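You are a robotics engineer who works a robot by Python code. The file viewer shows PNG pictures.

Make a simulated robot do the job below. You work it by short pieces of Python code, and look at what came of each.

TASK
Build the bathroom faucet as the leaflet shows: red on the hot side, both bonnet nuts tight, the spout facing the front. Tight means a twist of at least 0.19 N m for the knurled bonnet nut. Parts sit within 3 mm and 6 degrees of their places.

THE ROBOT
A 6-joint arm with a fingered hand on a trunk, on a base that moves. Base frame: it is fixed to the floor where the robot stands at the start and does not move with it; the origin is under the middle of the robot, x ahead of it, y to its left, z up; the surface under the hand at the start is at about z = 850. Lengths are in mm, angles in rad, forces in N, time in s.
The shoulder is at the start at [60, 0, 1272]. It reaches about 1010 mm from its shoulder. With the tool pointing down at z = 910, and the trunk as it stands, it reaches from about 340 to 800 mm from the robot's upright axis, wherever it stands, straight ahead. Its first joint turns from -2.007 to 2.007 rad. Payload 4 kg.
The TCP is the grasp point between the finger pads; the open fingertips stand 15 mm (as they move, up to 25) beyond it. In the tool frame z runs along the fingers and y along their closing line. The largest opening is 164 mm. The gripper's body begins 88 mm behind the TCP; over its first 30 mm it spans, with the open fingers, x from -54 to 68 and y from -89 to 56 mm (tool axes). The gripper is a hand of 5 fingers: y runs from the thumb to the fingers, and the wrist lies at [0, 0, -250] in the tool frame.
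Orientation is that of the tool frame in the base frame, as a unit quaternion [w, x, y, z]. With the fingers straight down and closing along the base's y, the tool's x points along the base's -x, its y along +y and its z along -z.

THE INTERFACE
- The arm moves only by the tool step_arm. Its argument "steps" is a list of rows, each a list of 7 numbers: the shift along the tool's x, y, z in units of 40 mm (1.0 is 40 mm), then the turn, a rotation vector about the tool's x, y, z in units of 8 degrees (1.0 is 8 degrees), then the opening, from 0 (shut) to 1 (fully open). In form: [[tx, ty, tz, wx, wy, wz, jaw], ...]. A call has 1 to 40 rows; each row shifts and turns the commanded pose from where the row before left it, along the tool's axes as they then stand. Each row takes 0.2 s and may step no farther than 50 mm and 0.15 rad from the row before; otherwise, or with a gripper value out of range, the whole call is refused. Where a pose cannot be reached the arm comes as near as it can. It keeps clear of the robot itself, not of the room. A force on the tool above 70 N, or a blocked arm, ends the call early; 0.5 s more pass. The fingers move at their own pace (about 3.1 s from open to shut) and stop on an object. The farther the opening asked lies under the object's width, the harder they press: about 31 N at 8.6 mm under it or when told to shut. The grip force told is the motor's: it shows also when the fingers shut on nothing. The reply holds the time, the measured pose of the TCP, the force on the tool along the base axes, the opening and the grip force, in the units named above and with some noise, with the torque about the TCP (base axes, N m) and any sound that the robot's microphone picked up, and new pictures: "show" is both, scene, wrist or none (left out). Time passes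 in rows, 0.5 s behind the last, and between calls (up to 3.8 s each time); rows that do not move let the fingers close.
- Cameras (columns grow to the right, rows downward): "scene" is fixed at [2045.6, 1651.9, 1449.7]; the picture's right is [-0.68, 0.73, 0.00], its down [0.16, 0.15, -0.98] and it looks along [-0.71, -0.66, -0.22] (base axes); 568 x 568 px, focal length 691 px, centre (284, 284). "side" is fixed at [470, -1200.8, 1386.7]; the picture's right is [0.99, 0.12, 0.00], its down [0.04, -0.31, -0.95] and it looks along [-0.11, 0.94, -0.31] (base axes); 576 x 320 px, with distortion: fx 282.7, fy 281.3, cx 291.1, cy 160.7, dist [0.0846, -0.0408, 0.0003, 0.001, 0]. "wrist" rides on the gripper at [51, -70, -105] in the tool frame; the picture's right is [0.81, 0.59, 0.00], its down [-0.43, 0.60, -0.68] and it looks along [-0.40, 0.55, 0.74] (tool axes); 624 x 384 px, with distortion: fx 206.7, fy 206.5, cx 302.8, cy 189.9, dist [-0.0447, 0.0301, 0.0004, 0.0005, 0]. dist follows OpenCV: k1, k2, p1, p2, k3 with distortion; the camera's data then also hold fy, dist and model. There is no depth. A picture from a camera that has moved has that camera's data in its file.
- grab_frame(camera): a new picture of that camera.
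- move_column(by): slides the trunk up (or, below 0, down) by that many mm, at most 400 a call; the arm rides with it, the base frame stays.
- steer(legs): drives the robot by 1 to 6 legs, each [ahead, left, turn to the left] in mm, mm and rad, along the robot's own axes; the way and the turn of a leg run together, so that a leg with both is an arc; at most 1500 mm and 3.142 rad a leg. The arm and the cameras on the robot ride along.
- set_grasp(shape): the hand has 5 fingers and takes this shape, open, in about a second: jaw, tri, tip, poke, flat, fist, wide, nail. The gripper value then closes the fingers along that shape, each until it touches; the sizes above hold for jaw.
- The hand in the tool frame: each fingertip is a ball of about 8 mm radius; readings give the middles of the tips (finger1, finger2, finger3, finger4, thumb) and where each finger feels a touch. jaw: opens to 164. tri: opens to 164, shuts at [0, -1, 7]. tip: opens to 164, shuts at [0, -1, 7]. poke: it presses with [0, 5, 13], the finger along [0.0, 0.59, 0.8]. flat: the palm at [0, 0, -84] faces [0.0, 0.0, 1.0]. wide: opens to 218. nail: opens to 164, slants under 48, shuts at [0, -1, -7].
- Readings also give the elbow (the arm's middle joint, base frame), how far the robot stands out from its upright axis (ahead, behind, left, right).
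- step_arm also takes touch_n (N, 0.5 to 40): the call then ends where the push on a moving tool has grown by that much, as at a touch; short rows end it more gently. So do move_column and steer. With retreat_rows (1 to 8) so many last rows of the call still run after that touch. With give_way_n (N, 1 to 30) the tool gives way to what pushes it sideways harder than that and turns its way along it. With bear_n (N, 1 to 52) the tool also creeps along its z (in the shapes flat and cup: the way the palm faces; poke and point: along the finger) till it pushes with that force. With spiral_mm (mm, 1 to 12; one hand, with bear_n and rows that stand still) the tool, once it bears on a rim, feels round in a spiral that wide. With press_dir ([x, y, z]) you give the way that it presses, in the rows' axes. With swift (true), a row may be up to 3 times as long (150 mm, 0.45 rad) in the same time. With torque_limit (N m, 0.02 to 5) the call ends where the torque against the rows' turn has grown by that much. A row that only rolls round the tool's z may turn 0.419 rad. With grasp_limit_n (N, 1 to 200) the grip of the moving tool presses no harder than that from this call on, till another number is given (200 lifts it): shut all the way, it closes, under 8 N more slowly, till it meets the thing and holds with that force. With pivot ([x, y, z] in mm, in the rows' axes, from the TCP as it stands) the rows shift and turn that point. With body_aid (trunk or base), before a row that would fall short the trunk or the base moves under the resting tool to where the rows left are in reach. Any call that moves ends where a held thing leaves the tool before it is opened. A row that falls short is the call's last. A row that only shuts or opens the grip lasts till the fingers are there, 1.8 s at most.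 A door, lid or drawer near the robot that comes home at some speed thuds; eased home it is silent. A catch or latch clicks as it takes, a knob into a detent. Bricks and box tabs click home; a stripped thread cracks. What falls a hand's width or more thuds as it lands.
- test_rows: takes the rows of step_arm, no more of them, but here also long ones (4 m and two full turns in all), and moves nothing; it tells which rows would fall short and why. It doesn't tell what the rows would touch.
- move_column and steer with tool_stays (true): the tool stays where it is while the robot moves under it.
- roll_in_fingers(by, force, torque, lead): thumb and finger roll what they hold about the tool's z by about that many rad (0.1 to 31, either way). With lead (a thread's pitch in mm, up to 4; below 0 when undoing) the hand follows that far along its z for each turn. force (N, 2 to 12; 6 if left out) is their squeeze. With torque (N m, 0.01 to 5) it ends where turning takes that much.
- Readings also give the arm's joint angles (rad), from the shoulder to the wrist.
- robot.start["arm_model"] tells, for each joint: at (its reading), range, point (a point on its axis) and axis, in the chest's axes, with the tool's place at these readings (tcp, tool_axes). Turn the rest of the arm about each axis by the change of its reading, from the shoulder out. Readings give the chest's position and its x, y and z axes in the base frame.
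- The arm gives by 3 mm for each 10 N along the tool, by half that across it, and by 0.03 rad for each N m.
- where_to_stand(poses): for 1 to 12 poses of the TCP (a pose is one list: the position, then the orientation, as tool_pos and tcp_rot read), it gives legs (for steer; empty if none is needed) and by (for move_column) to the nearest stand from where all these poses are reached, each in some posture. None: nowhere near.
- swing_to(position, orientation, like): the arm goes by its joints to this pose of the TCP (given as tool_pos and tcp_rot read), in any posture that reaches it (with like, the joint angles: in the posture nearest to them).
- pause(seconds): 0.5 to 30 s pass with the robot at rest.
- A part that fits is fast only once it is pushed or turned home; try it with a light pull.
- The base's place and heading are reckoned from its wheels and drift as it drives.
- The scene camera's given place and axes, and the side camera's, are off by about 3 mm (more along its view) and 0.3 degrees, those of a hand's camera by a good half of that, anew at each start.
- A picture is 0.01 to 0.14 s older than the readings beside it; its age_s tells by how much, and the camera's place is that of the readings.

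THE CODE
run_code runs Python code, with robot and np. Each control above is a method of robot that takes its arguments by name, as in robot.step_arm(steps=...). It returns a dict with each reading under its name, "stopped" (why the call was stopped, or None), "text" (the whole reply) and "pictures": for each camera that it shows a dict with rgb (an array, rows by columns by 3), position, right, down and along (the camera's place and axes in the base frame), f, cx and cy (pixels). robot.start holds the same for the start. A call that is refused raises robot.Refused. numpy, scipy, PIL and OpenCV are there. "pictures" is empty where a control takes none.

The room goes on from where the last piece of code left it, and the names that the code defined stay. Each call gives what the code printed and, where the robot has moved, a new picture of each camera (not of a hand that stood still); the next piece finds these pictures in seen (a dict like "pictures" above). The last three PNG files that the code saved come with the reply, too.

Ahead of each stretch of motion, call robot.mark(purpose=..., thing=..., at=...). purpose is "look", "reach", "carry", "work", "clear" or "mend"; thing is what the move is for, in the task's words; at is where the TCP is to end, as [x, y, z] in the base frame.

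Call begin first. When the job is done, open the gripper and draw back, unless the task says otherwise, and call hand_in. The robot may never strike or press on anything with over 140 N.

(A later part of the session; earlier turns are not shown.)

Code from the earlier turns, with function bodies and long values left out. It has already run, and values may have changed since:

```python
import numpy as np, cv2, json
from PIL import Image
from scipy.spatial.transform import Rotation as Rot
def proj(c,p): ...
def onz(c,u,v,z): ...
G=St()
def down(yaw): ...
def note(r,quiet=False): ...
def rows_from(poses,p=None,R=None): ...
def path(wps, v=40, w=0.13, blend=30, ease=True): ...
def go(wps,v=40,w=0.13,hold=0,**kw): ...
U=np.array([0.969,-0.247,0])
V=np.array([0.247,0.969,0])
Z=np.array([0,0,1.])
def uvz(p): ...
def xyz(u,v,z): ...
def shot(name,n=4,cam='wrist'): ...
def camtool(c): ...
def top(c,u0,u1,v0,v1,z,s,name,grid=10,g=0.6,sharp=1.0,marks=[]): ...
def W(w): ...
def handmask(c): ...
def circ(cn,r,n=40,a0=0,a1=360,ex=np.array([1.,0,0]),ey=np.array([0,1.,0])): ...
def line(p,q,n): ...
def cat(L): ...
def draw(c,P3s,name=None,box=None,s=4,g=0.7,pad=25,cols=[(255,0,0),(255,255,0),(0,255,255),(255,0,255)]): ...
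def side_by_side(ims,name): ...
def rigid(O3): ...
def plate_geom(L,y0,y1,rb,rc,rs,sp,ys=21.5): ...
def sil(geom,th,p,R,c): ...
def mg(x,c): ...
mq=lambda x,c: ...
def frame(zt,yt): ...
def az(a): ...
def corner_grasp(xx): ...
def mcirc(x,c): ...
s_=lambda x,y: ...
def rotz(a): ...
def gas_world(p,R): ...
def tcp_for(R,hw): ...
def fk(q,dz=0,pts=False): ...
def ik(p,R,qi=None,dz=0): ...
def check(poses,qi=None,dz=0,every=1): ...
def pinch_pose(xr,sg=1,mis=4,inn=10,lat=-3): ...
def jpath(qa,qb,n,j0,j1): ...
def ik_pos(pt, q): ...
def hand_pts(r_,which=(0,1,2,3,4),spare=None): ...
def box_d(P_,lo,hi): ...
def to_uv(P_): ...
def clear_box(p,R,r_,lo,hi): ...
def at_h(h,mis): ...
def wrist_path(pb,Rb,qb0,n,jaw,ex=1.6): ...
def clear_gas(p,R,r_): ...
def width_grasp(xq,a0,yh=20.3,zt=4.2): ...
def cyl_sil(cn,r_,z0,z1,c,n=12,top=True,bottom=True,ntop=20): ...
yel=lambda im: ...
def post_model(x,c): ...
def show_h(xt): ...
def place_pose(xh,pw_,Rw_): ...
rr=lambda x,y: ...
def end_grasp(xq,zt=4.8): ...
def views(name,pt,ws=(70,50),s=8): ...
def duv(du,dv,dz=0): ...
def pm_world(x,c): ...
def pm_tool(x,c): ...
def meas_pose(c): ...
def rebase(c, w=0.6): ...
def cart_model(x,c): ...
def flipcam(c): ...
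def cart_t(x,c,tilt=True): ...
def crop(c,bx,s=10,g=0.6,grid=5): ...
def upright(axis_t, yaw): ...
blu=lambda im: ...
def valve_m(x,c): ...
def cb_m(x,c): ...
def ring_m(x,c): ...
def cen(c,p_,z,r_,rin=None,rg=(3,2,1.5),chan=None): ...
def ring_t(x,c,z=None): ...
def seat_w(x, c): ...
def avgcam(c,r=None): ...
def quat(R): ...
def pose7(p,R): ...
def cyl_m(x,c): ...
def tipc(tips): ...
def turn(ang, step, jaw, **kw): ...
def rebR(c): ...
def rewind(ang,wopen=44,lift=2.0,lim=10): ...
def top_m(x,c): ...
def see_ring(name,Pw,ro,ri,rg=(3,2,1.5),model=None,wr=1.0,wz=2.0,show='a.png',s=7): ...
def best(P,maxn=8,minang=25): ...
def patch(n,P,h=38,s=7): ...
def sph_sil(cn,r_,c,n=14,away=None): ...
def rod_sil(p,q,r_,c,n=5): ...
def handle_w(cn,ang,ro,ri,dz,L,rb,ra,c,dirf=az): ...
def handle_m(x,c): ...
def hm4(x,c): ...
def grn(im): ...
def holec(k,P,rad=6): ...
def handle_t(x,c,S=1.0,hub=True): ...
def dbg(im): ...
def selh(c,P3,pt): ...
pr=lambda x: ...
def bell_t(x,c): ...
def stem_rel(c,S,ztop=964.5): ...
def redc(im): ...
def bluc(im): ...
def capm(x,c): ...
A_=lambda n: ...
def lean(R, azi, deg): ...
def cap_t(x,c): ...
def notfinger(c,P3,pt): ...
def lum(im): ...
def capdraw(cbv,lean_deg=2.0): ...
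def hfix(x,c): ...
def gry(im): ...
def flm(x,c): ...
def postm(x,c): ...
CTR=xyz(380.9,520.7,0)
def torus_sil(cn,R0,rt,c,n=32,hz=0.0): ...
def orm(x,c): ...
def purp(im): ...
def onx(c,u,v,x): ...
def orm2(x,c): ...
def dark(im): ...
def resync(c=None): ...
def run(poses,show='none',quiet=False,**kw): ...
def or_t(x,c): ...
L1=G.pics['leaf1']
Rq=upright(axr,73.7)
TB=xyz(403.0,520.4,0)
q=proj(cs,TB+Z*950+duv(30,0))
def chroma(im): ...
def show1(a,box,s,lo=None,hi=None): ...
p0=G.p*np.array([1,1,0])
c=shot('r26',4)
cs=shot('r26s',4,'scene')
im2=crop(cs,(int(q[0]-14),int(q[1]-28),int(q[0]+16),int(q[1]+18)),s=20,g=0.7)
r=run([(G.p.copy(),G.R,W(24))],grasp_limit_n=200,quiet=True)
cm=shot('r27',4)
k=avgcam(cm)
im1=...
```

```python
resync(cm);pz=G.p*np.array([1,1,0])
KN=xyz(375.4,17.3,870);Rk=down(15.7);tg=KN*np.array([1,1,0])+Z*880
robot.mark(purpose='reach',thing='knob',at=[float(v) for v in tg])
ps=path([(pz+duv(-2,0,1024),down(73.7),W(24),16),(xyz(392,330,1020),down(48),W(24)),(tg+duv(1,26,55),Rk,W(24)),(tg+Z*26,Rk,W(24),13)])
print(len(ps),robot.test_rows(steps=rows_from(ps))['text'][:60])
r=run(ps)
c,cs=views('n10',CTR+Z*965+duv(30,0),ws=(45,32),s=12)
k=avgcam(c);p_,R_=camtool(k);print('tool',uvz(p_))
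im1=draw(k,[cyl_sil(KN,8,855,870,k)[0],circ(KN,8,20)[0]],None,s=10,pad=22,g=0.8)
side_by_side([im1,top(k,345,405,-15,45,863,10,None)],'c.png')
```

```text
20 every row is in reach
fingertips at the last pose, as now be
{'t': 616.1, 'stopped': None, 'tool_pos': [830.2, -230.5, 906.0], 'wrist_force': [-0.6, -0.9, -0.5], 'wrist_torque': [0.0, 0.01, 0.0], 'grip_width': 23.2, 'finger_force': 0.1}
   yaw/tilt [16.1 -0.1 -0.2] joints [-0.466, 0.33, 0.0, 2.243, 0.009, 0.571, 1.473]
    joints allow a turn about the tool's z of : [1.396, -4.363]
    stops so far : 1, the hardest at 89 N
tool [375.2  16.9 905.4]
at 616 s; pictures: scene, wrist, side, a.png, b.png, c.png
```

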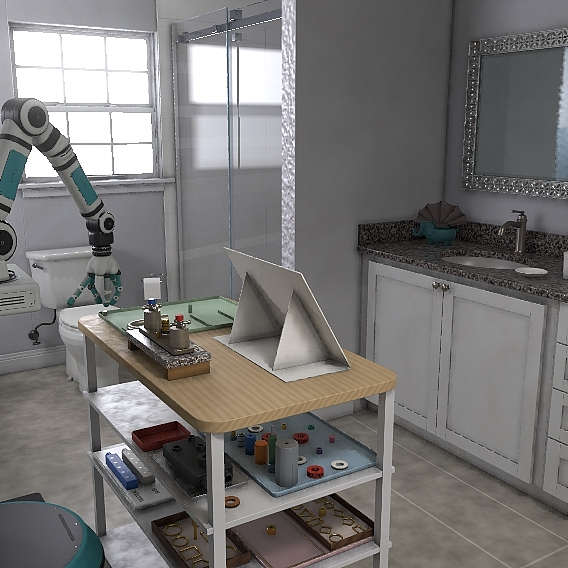

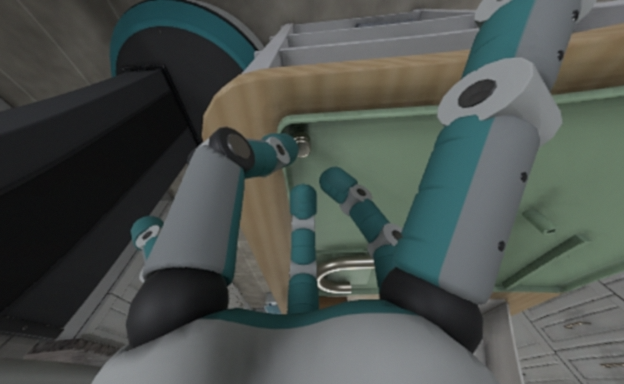

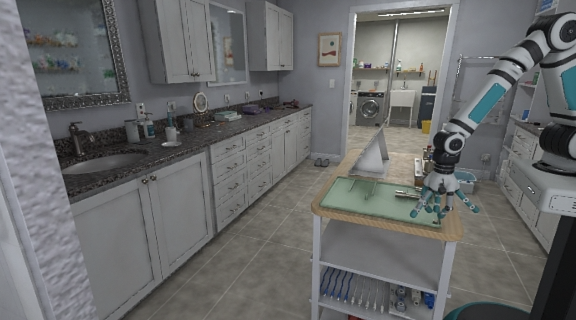

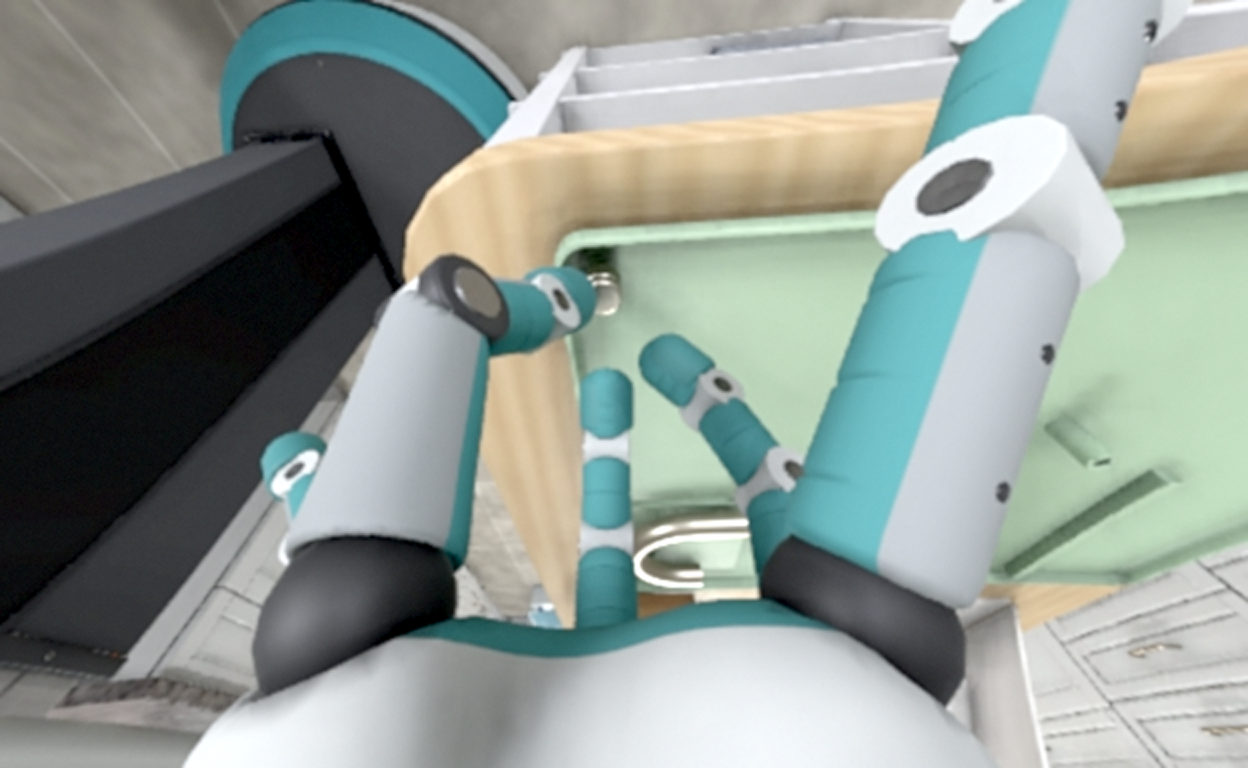

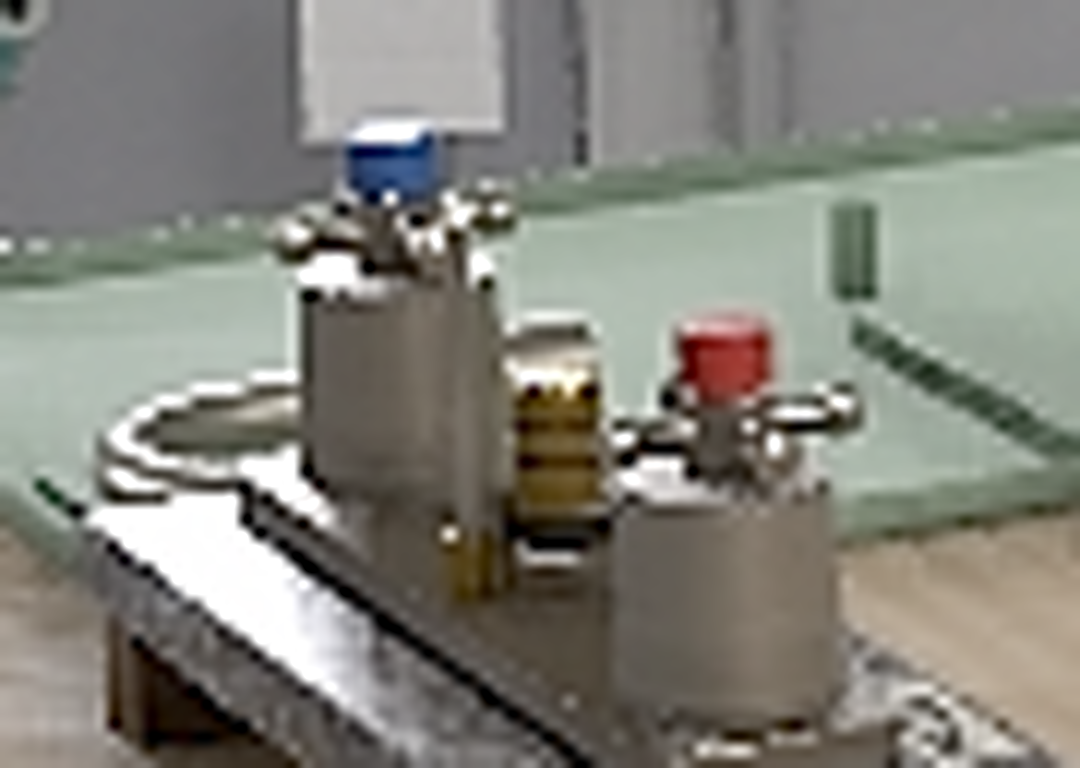

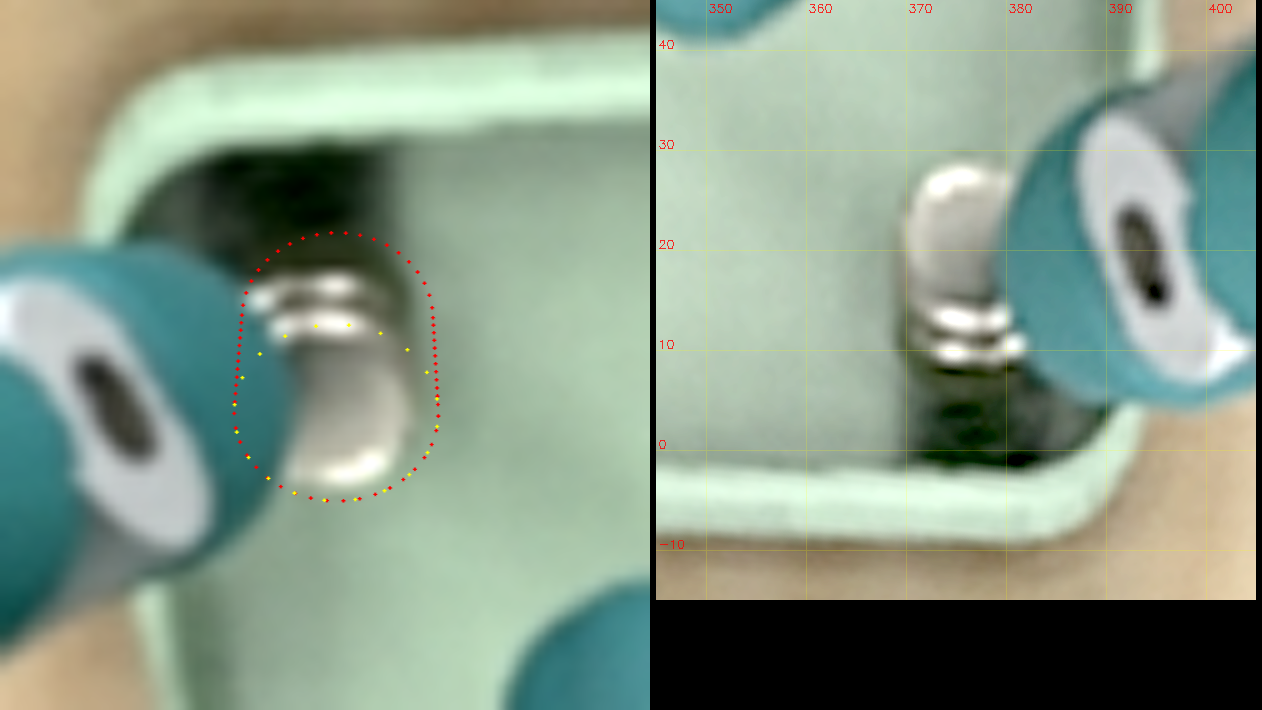

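```python
resync(c)
tg=xyz(376.2,17.0,0)
r=go([(tg+Z*888,Rk,W(23),8),(tg+Z*876,Rk,W(23),2.5)],touch_n=1.5)
print(r['fingertips'])
c=shot('n11',4);k=avgcam(c);p_,R_=camtool(k);print('tool',uvz(p_))
KN=xyz(376.4,16.8,870)
draw(k,[cyl_sil(KN,7.6,855,870,k)[0],circ(KN,7.6,20)[0]],'a.png',s=11,pad=24,g=0.8)
```

```text
{'t': 618.4, 'stopped': "stopped in row 8: the force on the tool changed by as much as was asked; the commanded pose now lies on the row's line, as far along as the tool got", 'tool_pos': [829.1, -230.8, 879.8], 'wrist_force': [1.1, -0.8, 0.6], 'wrist_torque': [0.01, 0.01, 0.01], 'grip_width': 23.2, 'finger_force': 0.0}
   yaw/tilt [15.4  0.1  0.2] joints [-0.471, 0.393, 0.0, 2.243, -0.005, 0.503, 1.499]
    touch : [None, None, None, None, [4.0, -20.7, 16.4]]
    joints allow a turn about the tool's z of : [1.396, -4.538]
    stops so far : 1, the hardest at 89 N
    stopped in row 8 : the force on the tool changed by as much as was asked; the commanded pose now lies on the row's line, as far along as the tool got
[[111.9, -37.1, -11.5], [12.3, 16.2, 6.8], [-11.7, 16.4, 7.1], [-113.1, -37.1, -11.0], [0.3, -20.0, 7.7]]
tool [374.8  16.8 879.6]
at 618 s; pictures: scene, wrist, side, a.png
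```

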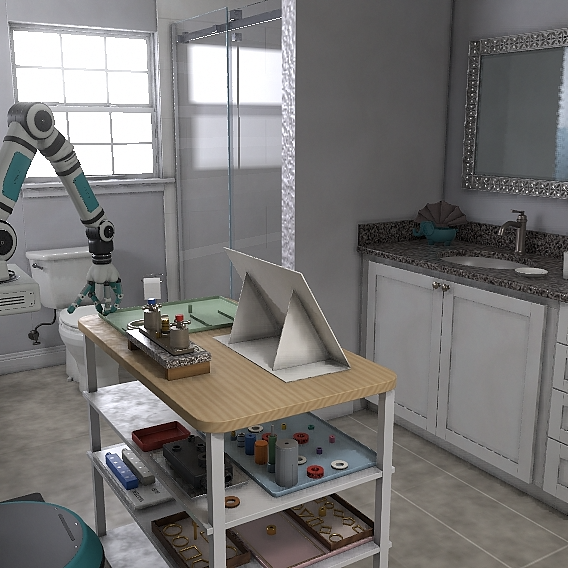

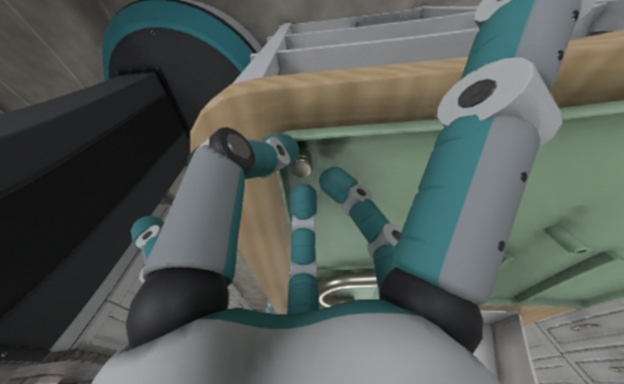

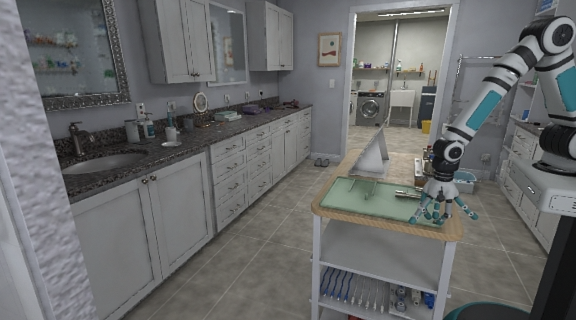

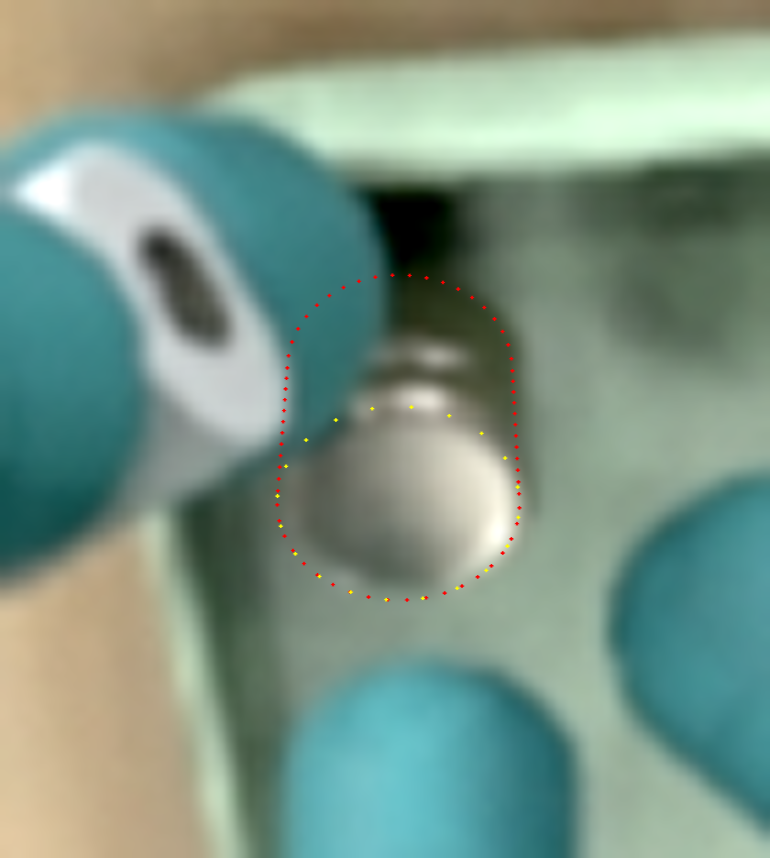

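```python
resync(c)
p0=G.p+duv(0.6,0.2,-0.9)
robot.mark(purpose='work',thing='knob',at=[float(v) for v in p0+25*az(140)])
r=run([(p0,Rk,W(17)),(p0,Rk,0),(p0,Rk,0)],grasp_limit_n=4);print(r['fingertips'])
if r['grip_width']>6:
    r=run([(p0+d_*az(140)+Z*dz_,Rk,0) for d_,dz_ in ((2,-0.3),(6,-0.6),(11,-0.6),(16,-0.6),(21,-0.6),(24,-0.6),(25,-0.6))])
c=shot('n12',3);k=avgcam(c);p_,R_=camtool(k);print('tool',uvz(p_))
Kp=p_*np.array([1,1,0])+Z*869.5
draw(k,[cyl_sil(Kp,7.6,855,869.5,k)[0],circ(Kp,7.6,20)[0]],'a.png',s=11,pad=24,g=0.8)
```

```text
{'t': 620.1, 'stopped': None, 'tool_pos': [830.8, -229.5, 879.5], 'wrist_force': [0.2, -0.1, 2.8], 'wrist_torque': [0.0, 0.0, 0.0], 'grip_width': 8.9, 'finger_force': 3.8}
   yaw/tilt [15.5  0.2  0.4] joints [-0.473, 0.393, 0.0, 2.244, -0.007, 0.501, 1.501]
    mean force : [0.4, -0.05, 1.8]
    touch : [None, [2.9, 6.6, 10.6], [-2.8, 7.2, 10.2], None, [0.0, -7.4, 10.4]]
    joints allow a turn about the tool's z of : [1.396, -4.363]
    stops so far : 1, the hardest at 89 N
[[106.9, -35.4, -6.1], [7.4, 9.5, 6.4], [-7.2, 9.8, 6.1], [-102.7, -33.8, -2.7], [-0.1, -11.8, 5.9]]
{'t': 621.7, 'stopped': None, 'tool_pos': [817.0, -212.5, 880.2], 'wrist_force': [2.0, -2.0, 5.2], 'wrist_torque': [-0.04, 0.0, 0.02], 'grip_width': 8.3, 'finger_force': 4.5}
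   yaw/tilt [15.5  0.1  0.2] joints [-0.421, 0.412, 0.0, 2.211, -0.003, 0.517, 1.445]
    touch : [None, None, [-2.8, 5.2, 10.2], None, [-0.3, -8.0, 10.8]]
    joints allow a turn about the tool's z of : [1.571, -4.363]
    stops so far : 1, the hardest at 89 N
tool [357.6  32.  880.4]
at 622 s; pictures: scene, wrist, side, a.png
```

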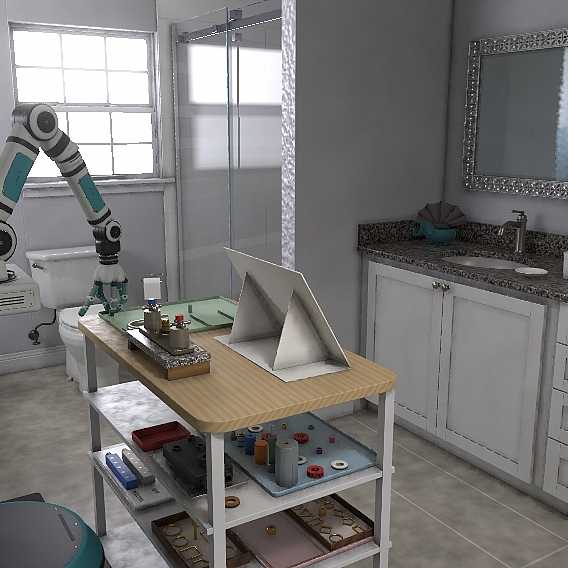

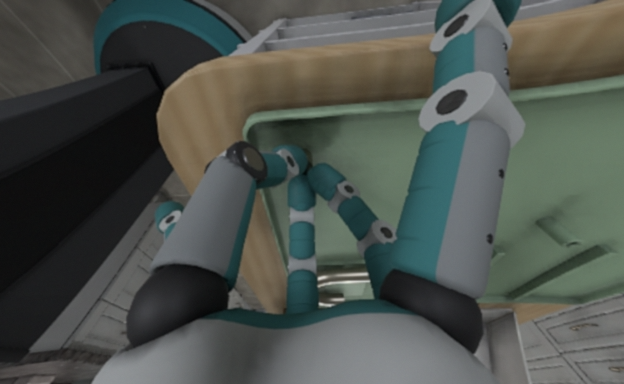

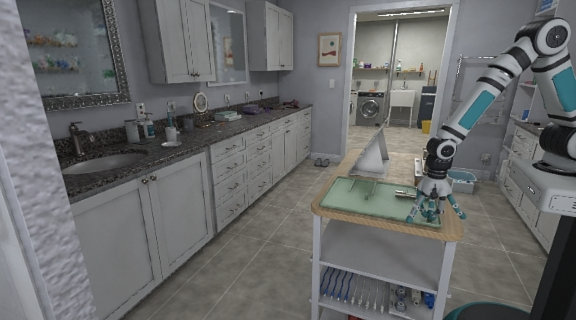

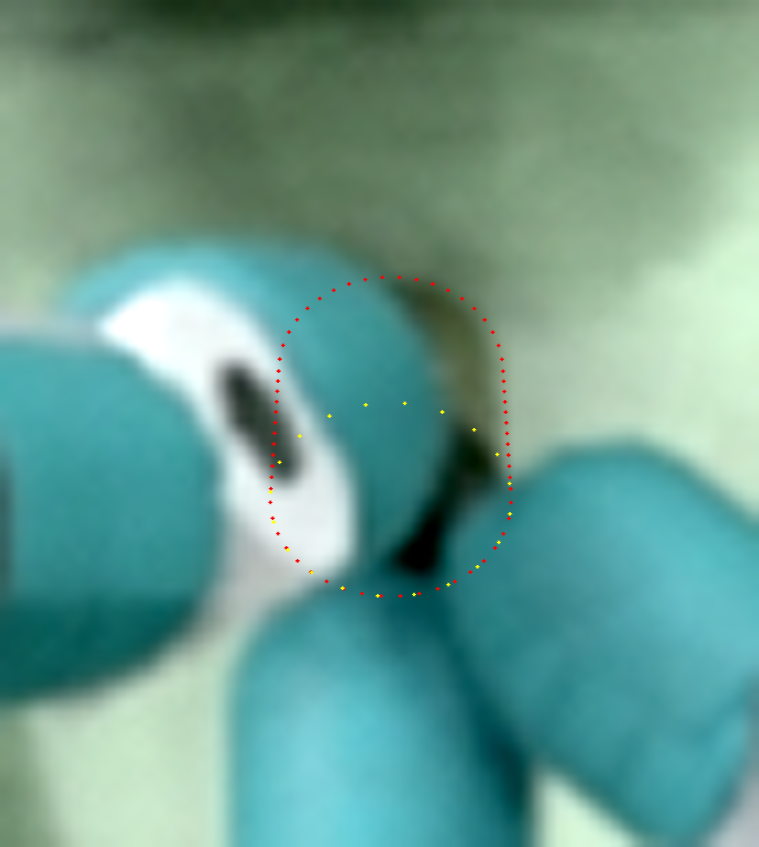

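```python
robot.mark(purpose='reach',thing='knob',at=[float(G.p[0]),float(G.p[1]),871.])
r=run([(G.p.copy(),G.R,W(24))],grasp_limit_n=200,quiet=True);print(r['grip_width'],r.get('touch'),r['wrist_force'],uvz(r['tool_pos']))
c=shot('n13',3);k=avgcam(c);p_,R_=camtool(k);print('tool',uvz(p_))
Kp=xyz(359,31,869.5)
draw(k,[cyl_sil(Kp,7.8,855,869.5,k)[0],circ(Kp,7.3,20)[0]],'a.png',s=11,pad=24,g=0.8)
```

```text
23.3 [None, None, None, None, [0.4, -14.6, 12.6]] [0.0, -0.3, -0.4] [356.8  32.  880.2]
tool [357.5  31.6 880.9]
at 624 s; pictures: scene, wrist, side, a.png
```

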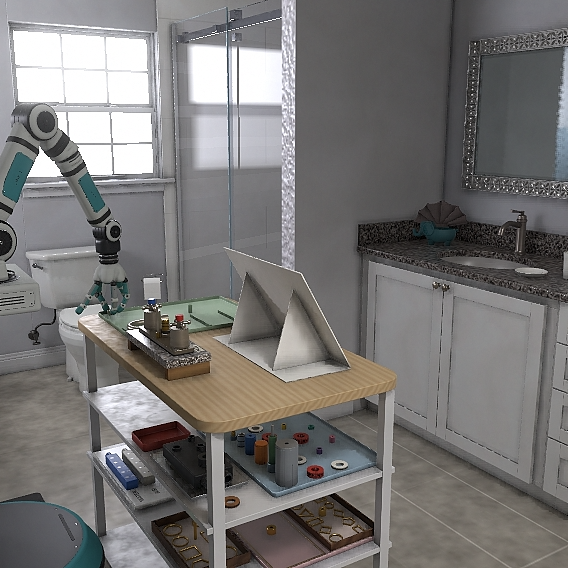

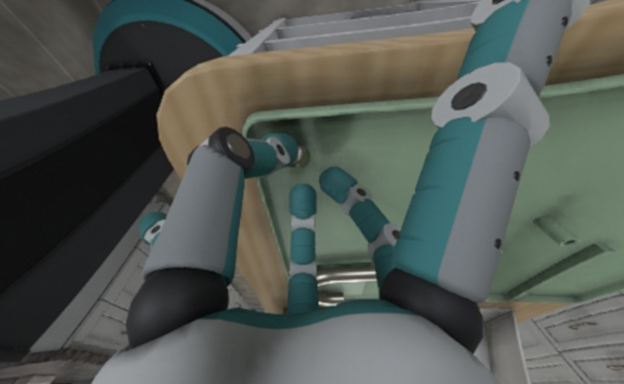

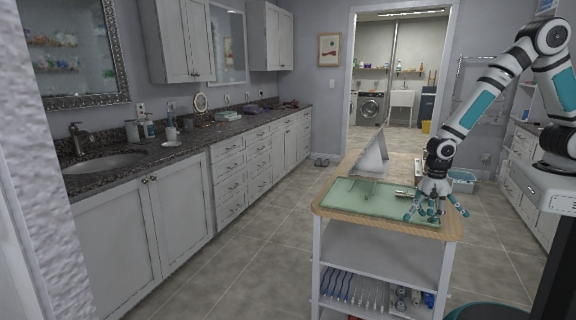

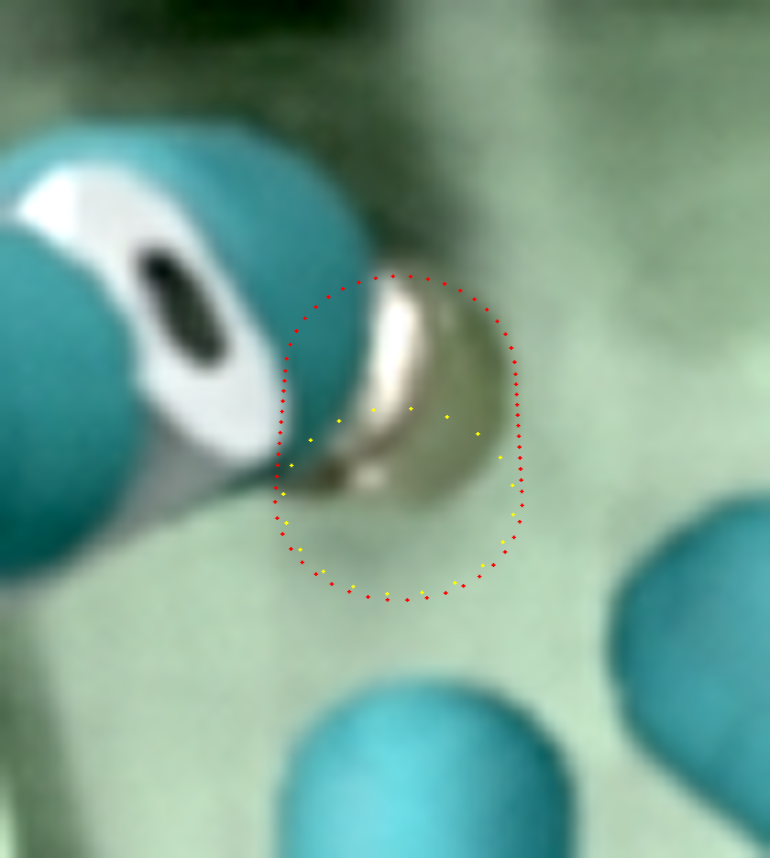

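```python
def knob_lean(phi,B,azl=300,h=14.6,r_=7.8):
    a=az(azl);Rr=Rot.from_rotvec(np.cross(Z,a)*np.radians(phi));piv=B+a*r_
    ex,ey,ez=Rr.apply(U),Rr.apply(V),Rr.apply(Z);b=piv+Rr.apply(B-piv)
    return [circ(b,r_,24,0,360,ex,ey)[0],circ(b+ez*h,r_-0.7,24,0,360,ex,ey)[0]]
print(G.last['fingertips'])
side_by_side([draw(k,knob_lean(ph,xyz(359,31,855)),None,box=(280,135,322,180),s=11,g=0.8) for ph in (25,38,50)],'a.png')
```

```text
[[112.9, -36.4, -11.8], [12.3, 15.5, 5.9], [-12.3, 15.8, 6.5], [-110.0, -35.5, -8.7], [-0.4, -20.0, 7.4]]
at 624 s; pictures: a.png
```

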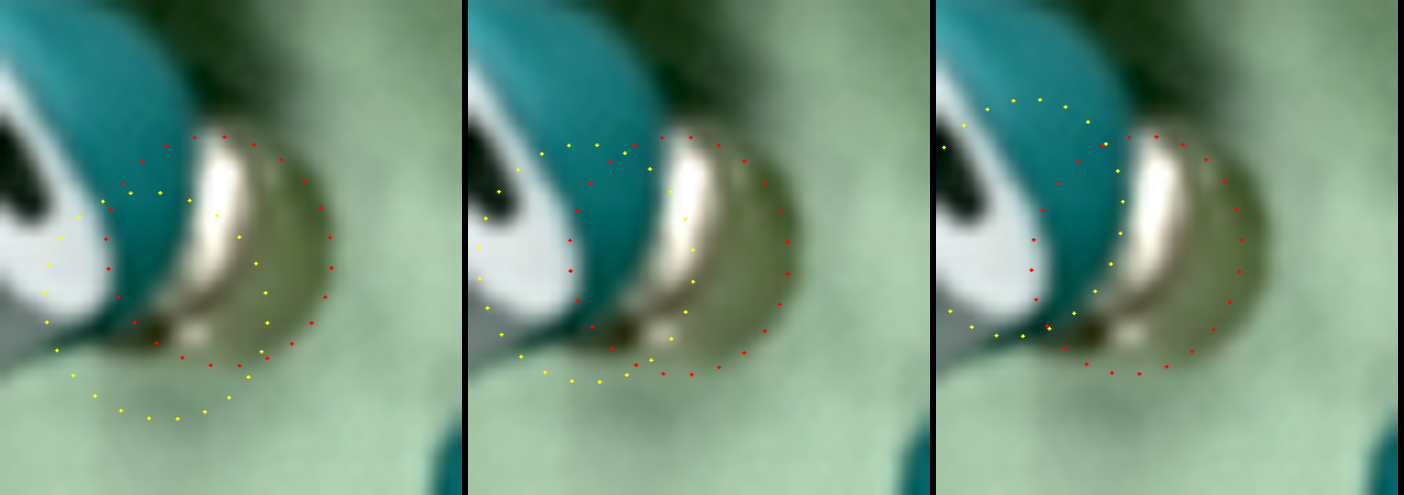

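```python
resync(c);p0=G.p.copy()
robot.mark(purpose='mend',thing='knob',at=[float(v) for v in p0+4.6*az(117)+Z*4])
r=run([(p0+d_*az(117)+Z*dz_,G.R,W(24)) for d_,dz_ in ((1.0,0.4),(2.2,1.0),(3.4,1.7),(4.3,2.8),(4.6,4.0))])
c=shot('n14',3);k=avgcam(c);p_,R_=camtool(k);print('tool',uvz(p_))
draw(k,knob_lean(0,xyz(359.5,30,855)),'a.png',s=11,pad=26,g=0.8)
```

```text
{'t': 625.2, 'stopped': None, 'tool_pos': [816.7, -206.5, 882.7], 'wrist_force': [0.0, -0.3, -0.4], 'wrist_torque': [0.01, 0.0, 0.01], 'grip_width': 24.4, 'finger_force': 0.0}
   yaw/tilt [15.4  0.1  0.2] joints [-0.407, 0.405, 0.0, 2.211, -0.005, 0.522, 1.435]
    joints allow a turn about the tool's z of : [1.571, -4.363]
    stops so far : 1, the hardest at 89 N
tool [355.1  37.  882.7]
at 625 s; pictures: scene, wrist, side, a.png
```

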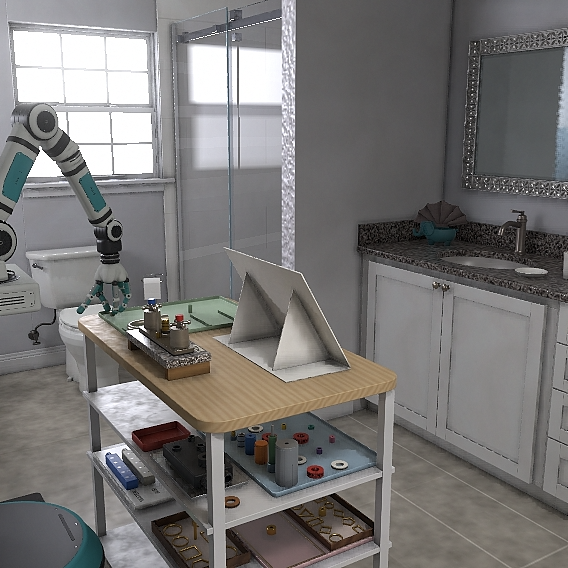

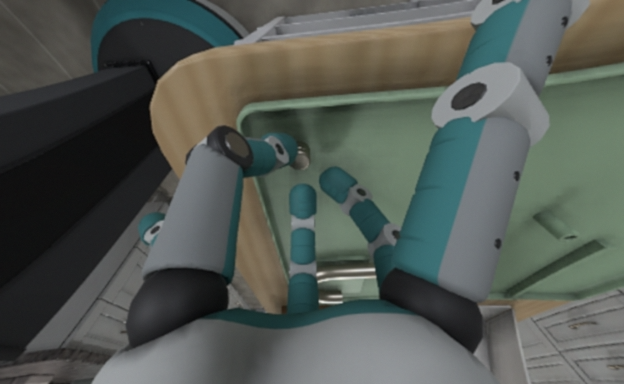

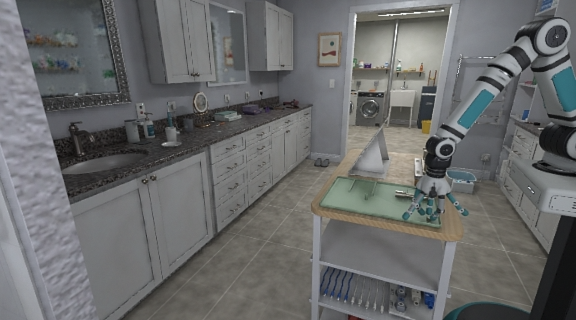

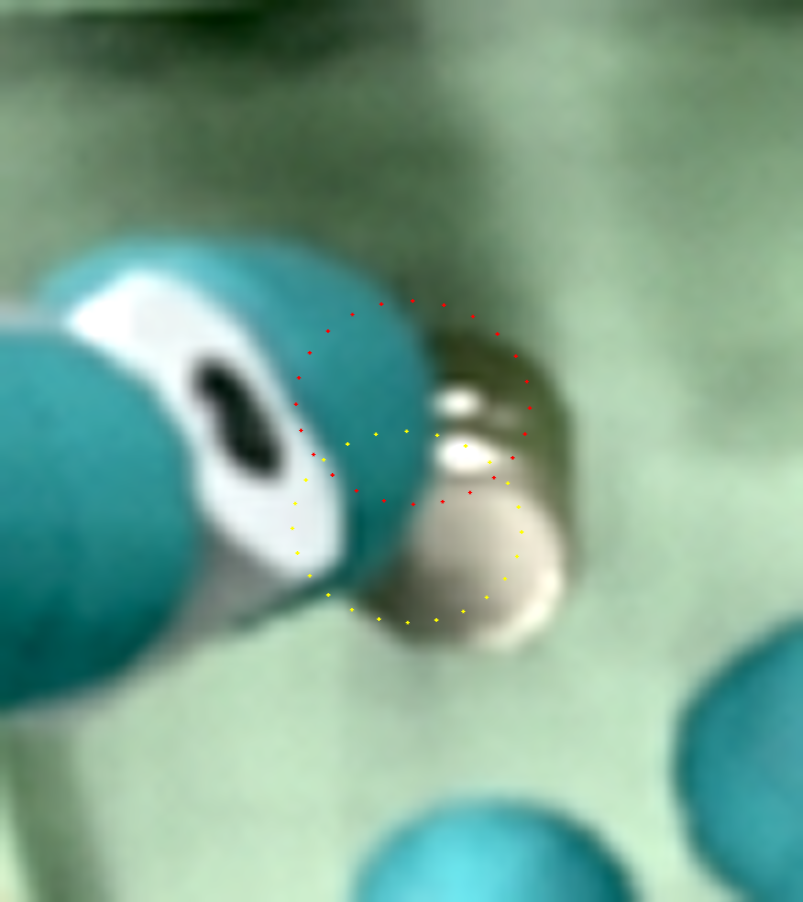

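```python
resync(c)
tg=xyz(356.8,33.0,0)
robot.mark(purpose='reach',thing='knob',at=[float(tg[0]),float(tg[1]),871.5])
r=go([(tg+Z*881.5,Rk,W(24),3),(tg+Z*871.5,Rk,W(24),4)],touch_n=2)
c=shot('n15',3);k=avgcam(c);p_,R_=camtool(k);print('tool',uvz(p_))
draw(k,knob_lean(0,xyz(356.85,32.6,855)),'a.png',s=11,pad=22,g=0.8)
```

```text
{'t': 626.8, 'stopped': None, 'tool_pos': [816.6, -210.6, 871.3], 'wrist_force': [-0.5, 0.4, 0.3], 'wrist_torque': [0.0, 0.0, -0.01], 'grip_width': 24.4, 'finger_force': 0.0}
   yaw/tilt [15.9 -0.3 -0. ] joints [-0.412, 0.436, 0.0, 2.204, 0.005, 0.504, 1.421]
    joints allow a turn about the tool's z of : [1.571, -4.363]
    stops so far : 1, the hardest at 89 N
tool [357.1  33.1 871.1]
at 627 s; pictures: scene, wrist, side, a.png
```

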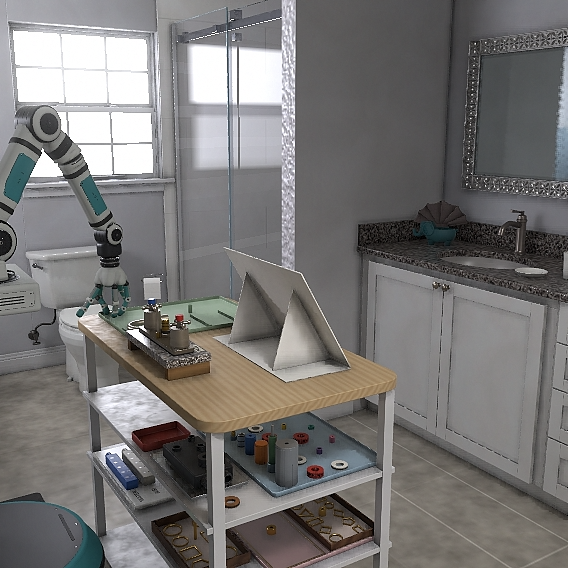

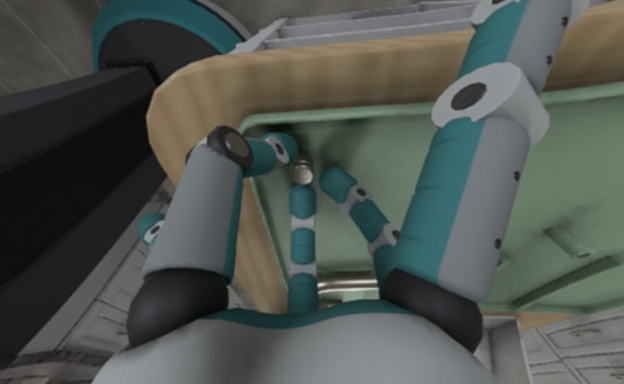

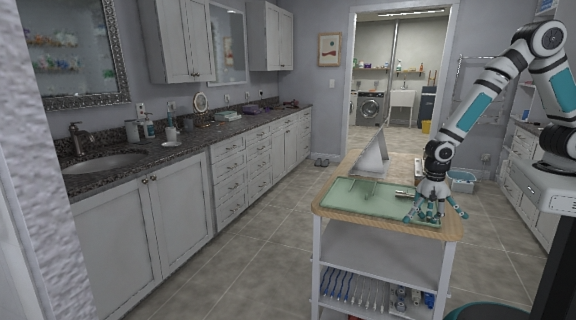

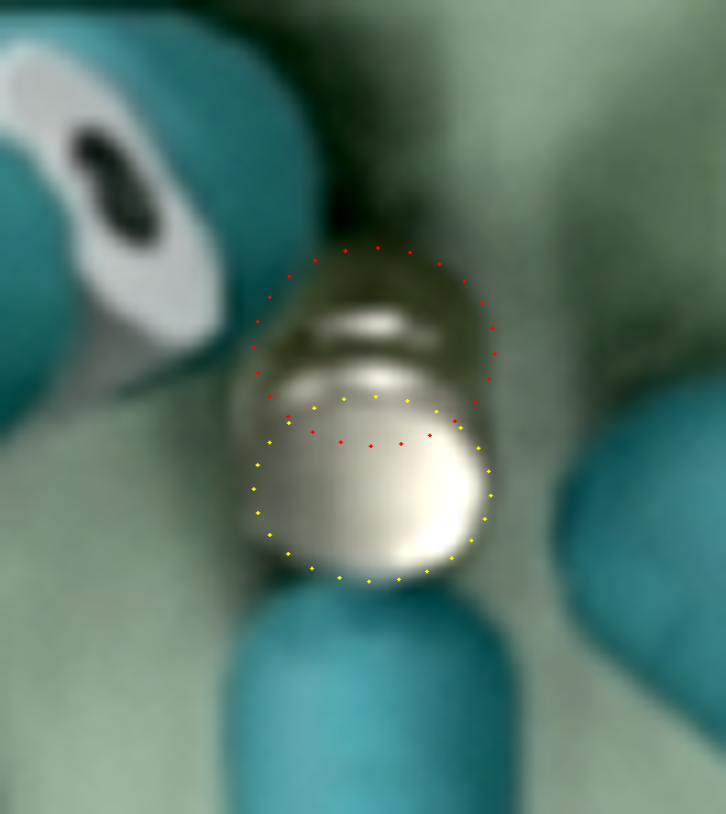

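```python
r=run([(G.p.copy(),G.R,0)]*2,grasp_limit_n=10);print(r['fingertips'])
assert r['grip_width']>9
robot.mark(purpose='carry',thing='knob',at=[float(TB[0]),float(TB[1]),1003.])
r=go([(G.p+Z*12,G.R,0,6),(G.p+Z*35,G.R,0,14)]);print(r['fingertips'])
c=shot('n16',3);b=(283,145,325,195)
side_by_side([crop(G.pics['n15'],b,s=16,g=0.7),crop(c,b,s=16,g=0.7)],'a.png')
kr=A_('r27');print('rod top',[uvz(onz(kr,306.7,202.8,z_)) for z_ in (997,999)])
```

```text
{'t': 628.1, 'stopped': None, 'tool_pos': [816.6, -210.7, 871.2], 'wrist_force': [0.5, -0.2, 0.6], 'wrist_torque': [0.01, -0.01, 0.01], 'grip_width': 11.5, 'finger_force': 9.8}
   yaw/tilt [15.9 -0.3 -0. ] joints [-0.412, 0.436, 0.0, 2.204, 0.005, 0.504, 1.422]
    mean force : [0.0, 0.08, 0.15]
    touch : [None, [5.2, 6.4, 4.6], [-4.4, 5.3, 5.4], None, [-0.2, -9.9, 6.1]]
    joints allow a turn about the tool's z of : [1.571, -4.363]
    stops so far : 1, the hardest at 89 N
[[105.7, -34.7, -4.7], [7.8, 10.5, 6.5], [-7.3, 9.7, 6.7], [-103.6, -34.1, -3.4], [-0.4, -14.0, 6.2]]
{'t': 629.6, 'stopped': None, 'tool_pos': [816.7, -210.0, 906.5], 'wrist_force': [-0.5, -0.3, 0.4], 'wrist_torque': [0.0, -0.01, -0.03], 'grip_width': 11.5, 'finger_force': 9.3}
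   yaw/tilt [15.9 -0.3 -0. ] joints [-0.414, 0.349, 0.0, 2.208, 0.005, 0.588, 1.424]
    touch : [None, [5.3, 6.6, 5.2], [-4.5, 4.9, 5.4], None, [-0.6, -8.8, 6.0]]
    joints allow a turn about the tool's z of : [1.571, -4.363]
    stops so far : 1, the hardest at 89 N
[[100.2, -32.1, 0.3], [7.8, 10.5, 6.5], [-7.3, 9.7, 6.7], [-94.8, -30.8, 3.2], [-0.4, -14.0, 6.2]]
rod top [array([399.7, 523.5, 997. ]), array([401.4, 522.4, 999. ])]
at 630 s; pictures: scene, wrist, side, a.png
```

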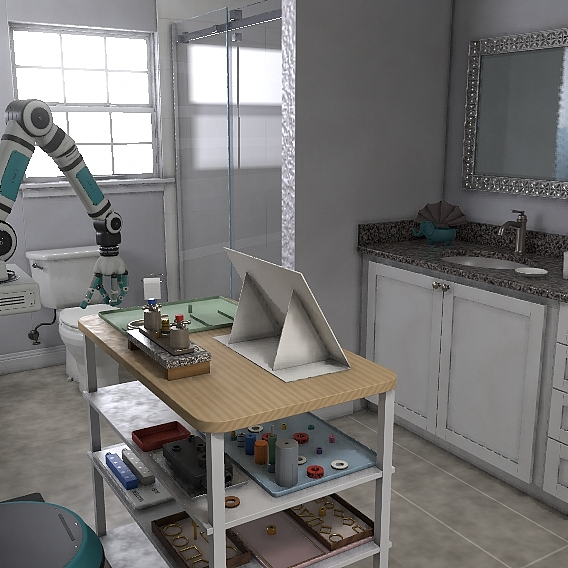

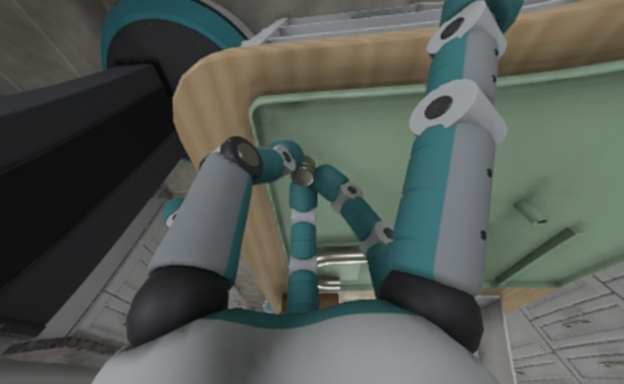

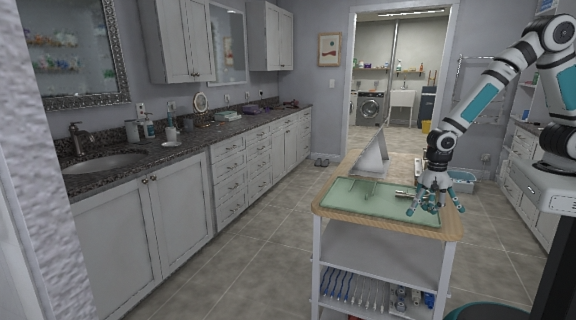

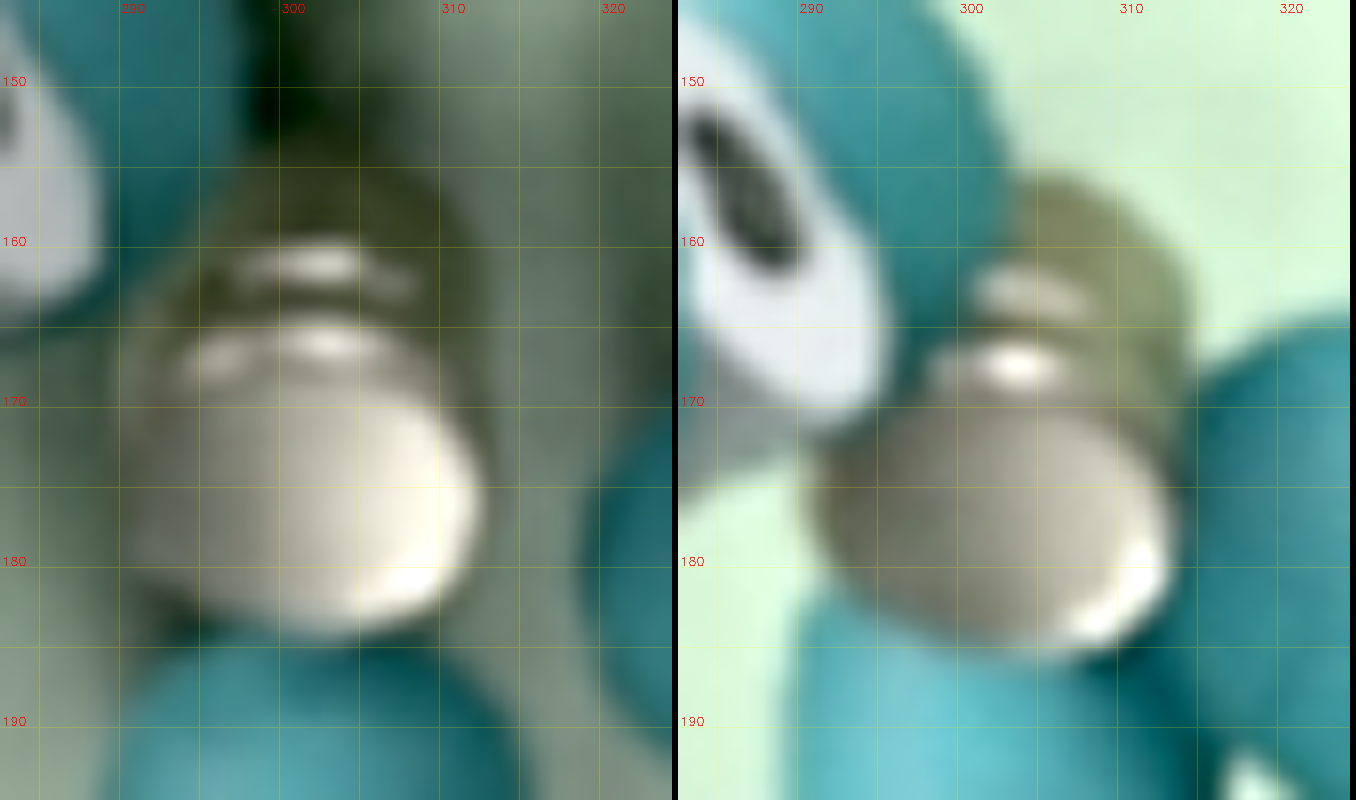

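```python
axr=np.array([0.04,0.03,1.]);kb_=np.array([0.7,1.2,16.3]);kt_=np.array([0,0.7,1.7])
Rq=upright(axr,83.7)
RT=xyz(401.3,522.2,0)
tgp=RT-Rq.apply(kb_)*np.array([1,1,0]);print(uvz(tgp))
ps=path([(xyz(365,130,975),down(30),0),(xyz(388,350,1040),down(62),0),(tgp+duv(-2,-26,1042),Rq,0),(tgp+Z*1035,Rq,0,12)])
print(len(ps),robot.test_rows(steps=rows_from(ps))['text'][:60])
r=run(ps)
c=shot('n17',6);cs=shot('n17s',6,'scene');k=avgcam(c);p_,R_=camtool(k);f_=flipcam(c);print('tool',uvz(p_),'knob bottom',uvz(p_+R_.apply(kb_)))
im1=draw(k,[cat([circ(p_+R_.apply(kb_),7.8,24),circ(p_+R_.apply(kt_),7.2,24)])[0],cat([circ(TB+Z*930,5.5,16)])[0],cyl_sil(RT,2.75,960,998,k,n=8,bottom=False,ntop=10)[0]],None,box=(277,100,333,192),s=10,g=0.7)
q=proj(cs,TB+Z*1000+duv(30,0))
im2=crop(cs,(int(q[0]-15),int(q[1]-24),int(q[0]+17),int(q[1]+22)),s=20,g=0.7)
side_by_side([im1,im2],'a.png')
```

```text
[402.  522.3   0. ]
16 every row is in reach
fingertips at the last pose, as now be
{'t': 633.9, 'stopped': None, 'tool_pos': [980.3, 255.2, 1034.5], 'wrist_force': [-0.1, 0.2, -0.1], 'wrist_torque': [-0.01, 0.02, 0.0], 'grip_width': 12.0, 'finger_force': 9.5}
   yaw/tilt [83.9 -2.  -1.9] joints [0.724, 0.243, 0.0, 1.95, -0.058, 0.942, -0.862]
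    touch : [None, [3.8, 5.8, 4.7], [-4.3, 4.7, 6.2], None, [-0.3, -8.1, 4.9]]
    joints allow a turn about the tool's z of : [3.84, -2.094]
    stops so far : 1, the hardest at 89 N
tool [ 399.4  524.9 1034.3] knob bottom [ 398.7  524.6 1017.9]
at 634 s; pictures: scene, wrist, side, a.png
```

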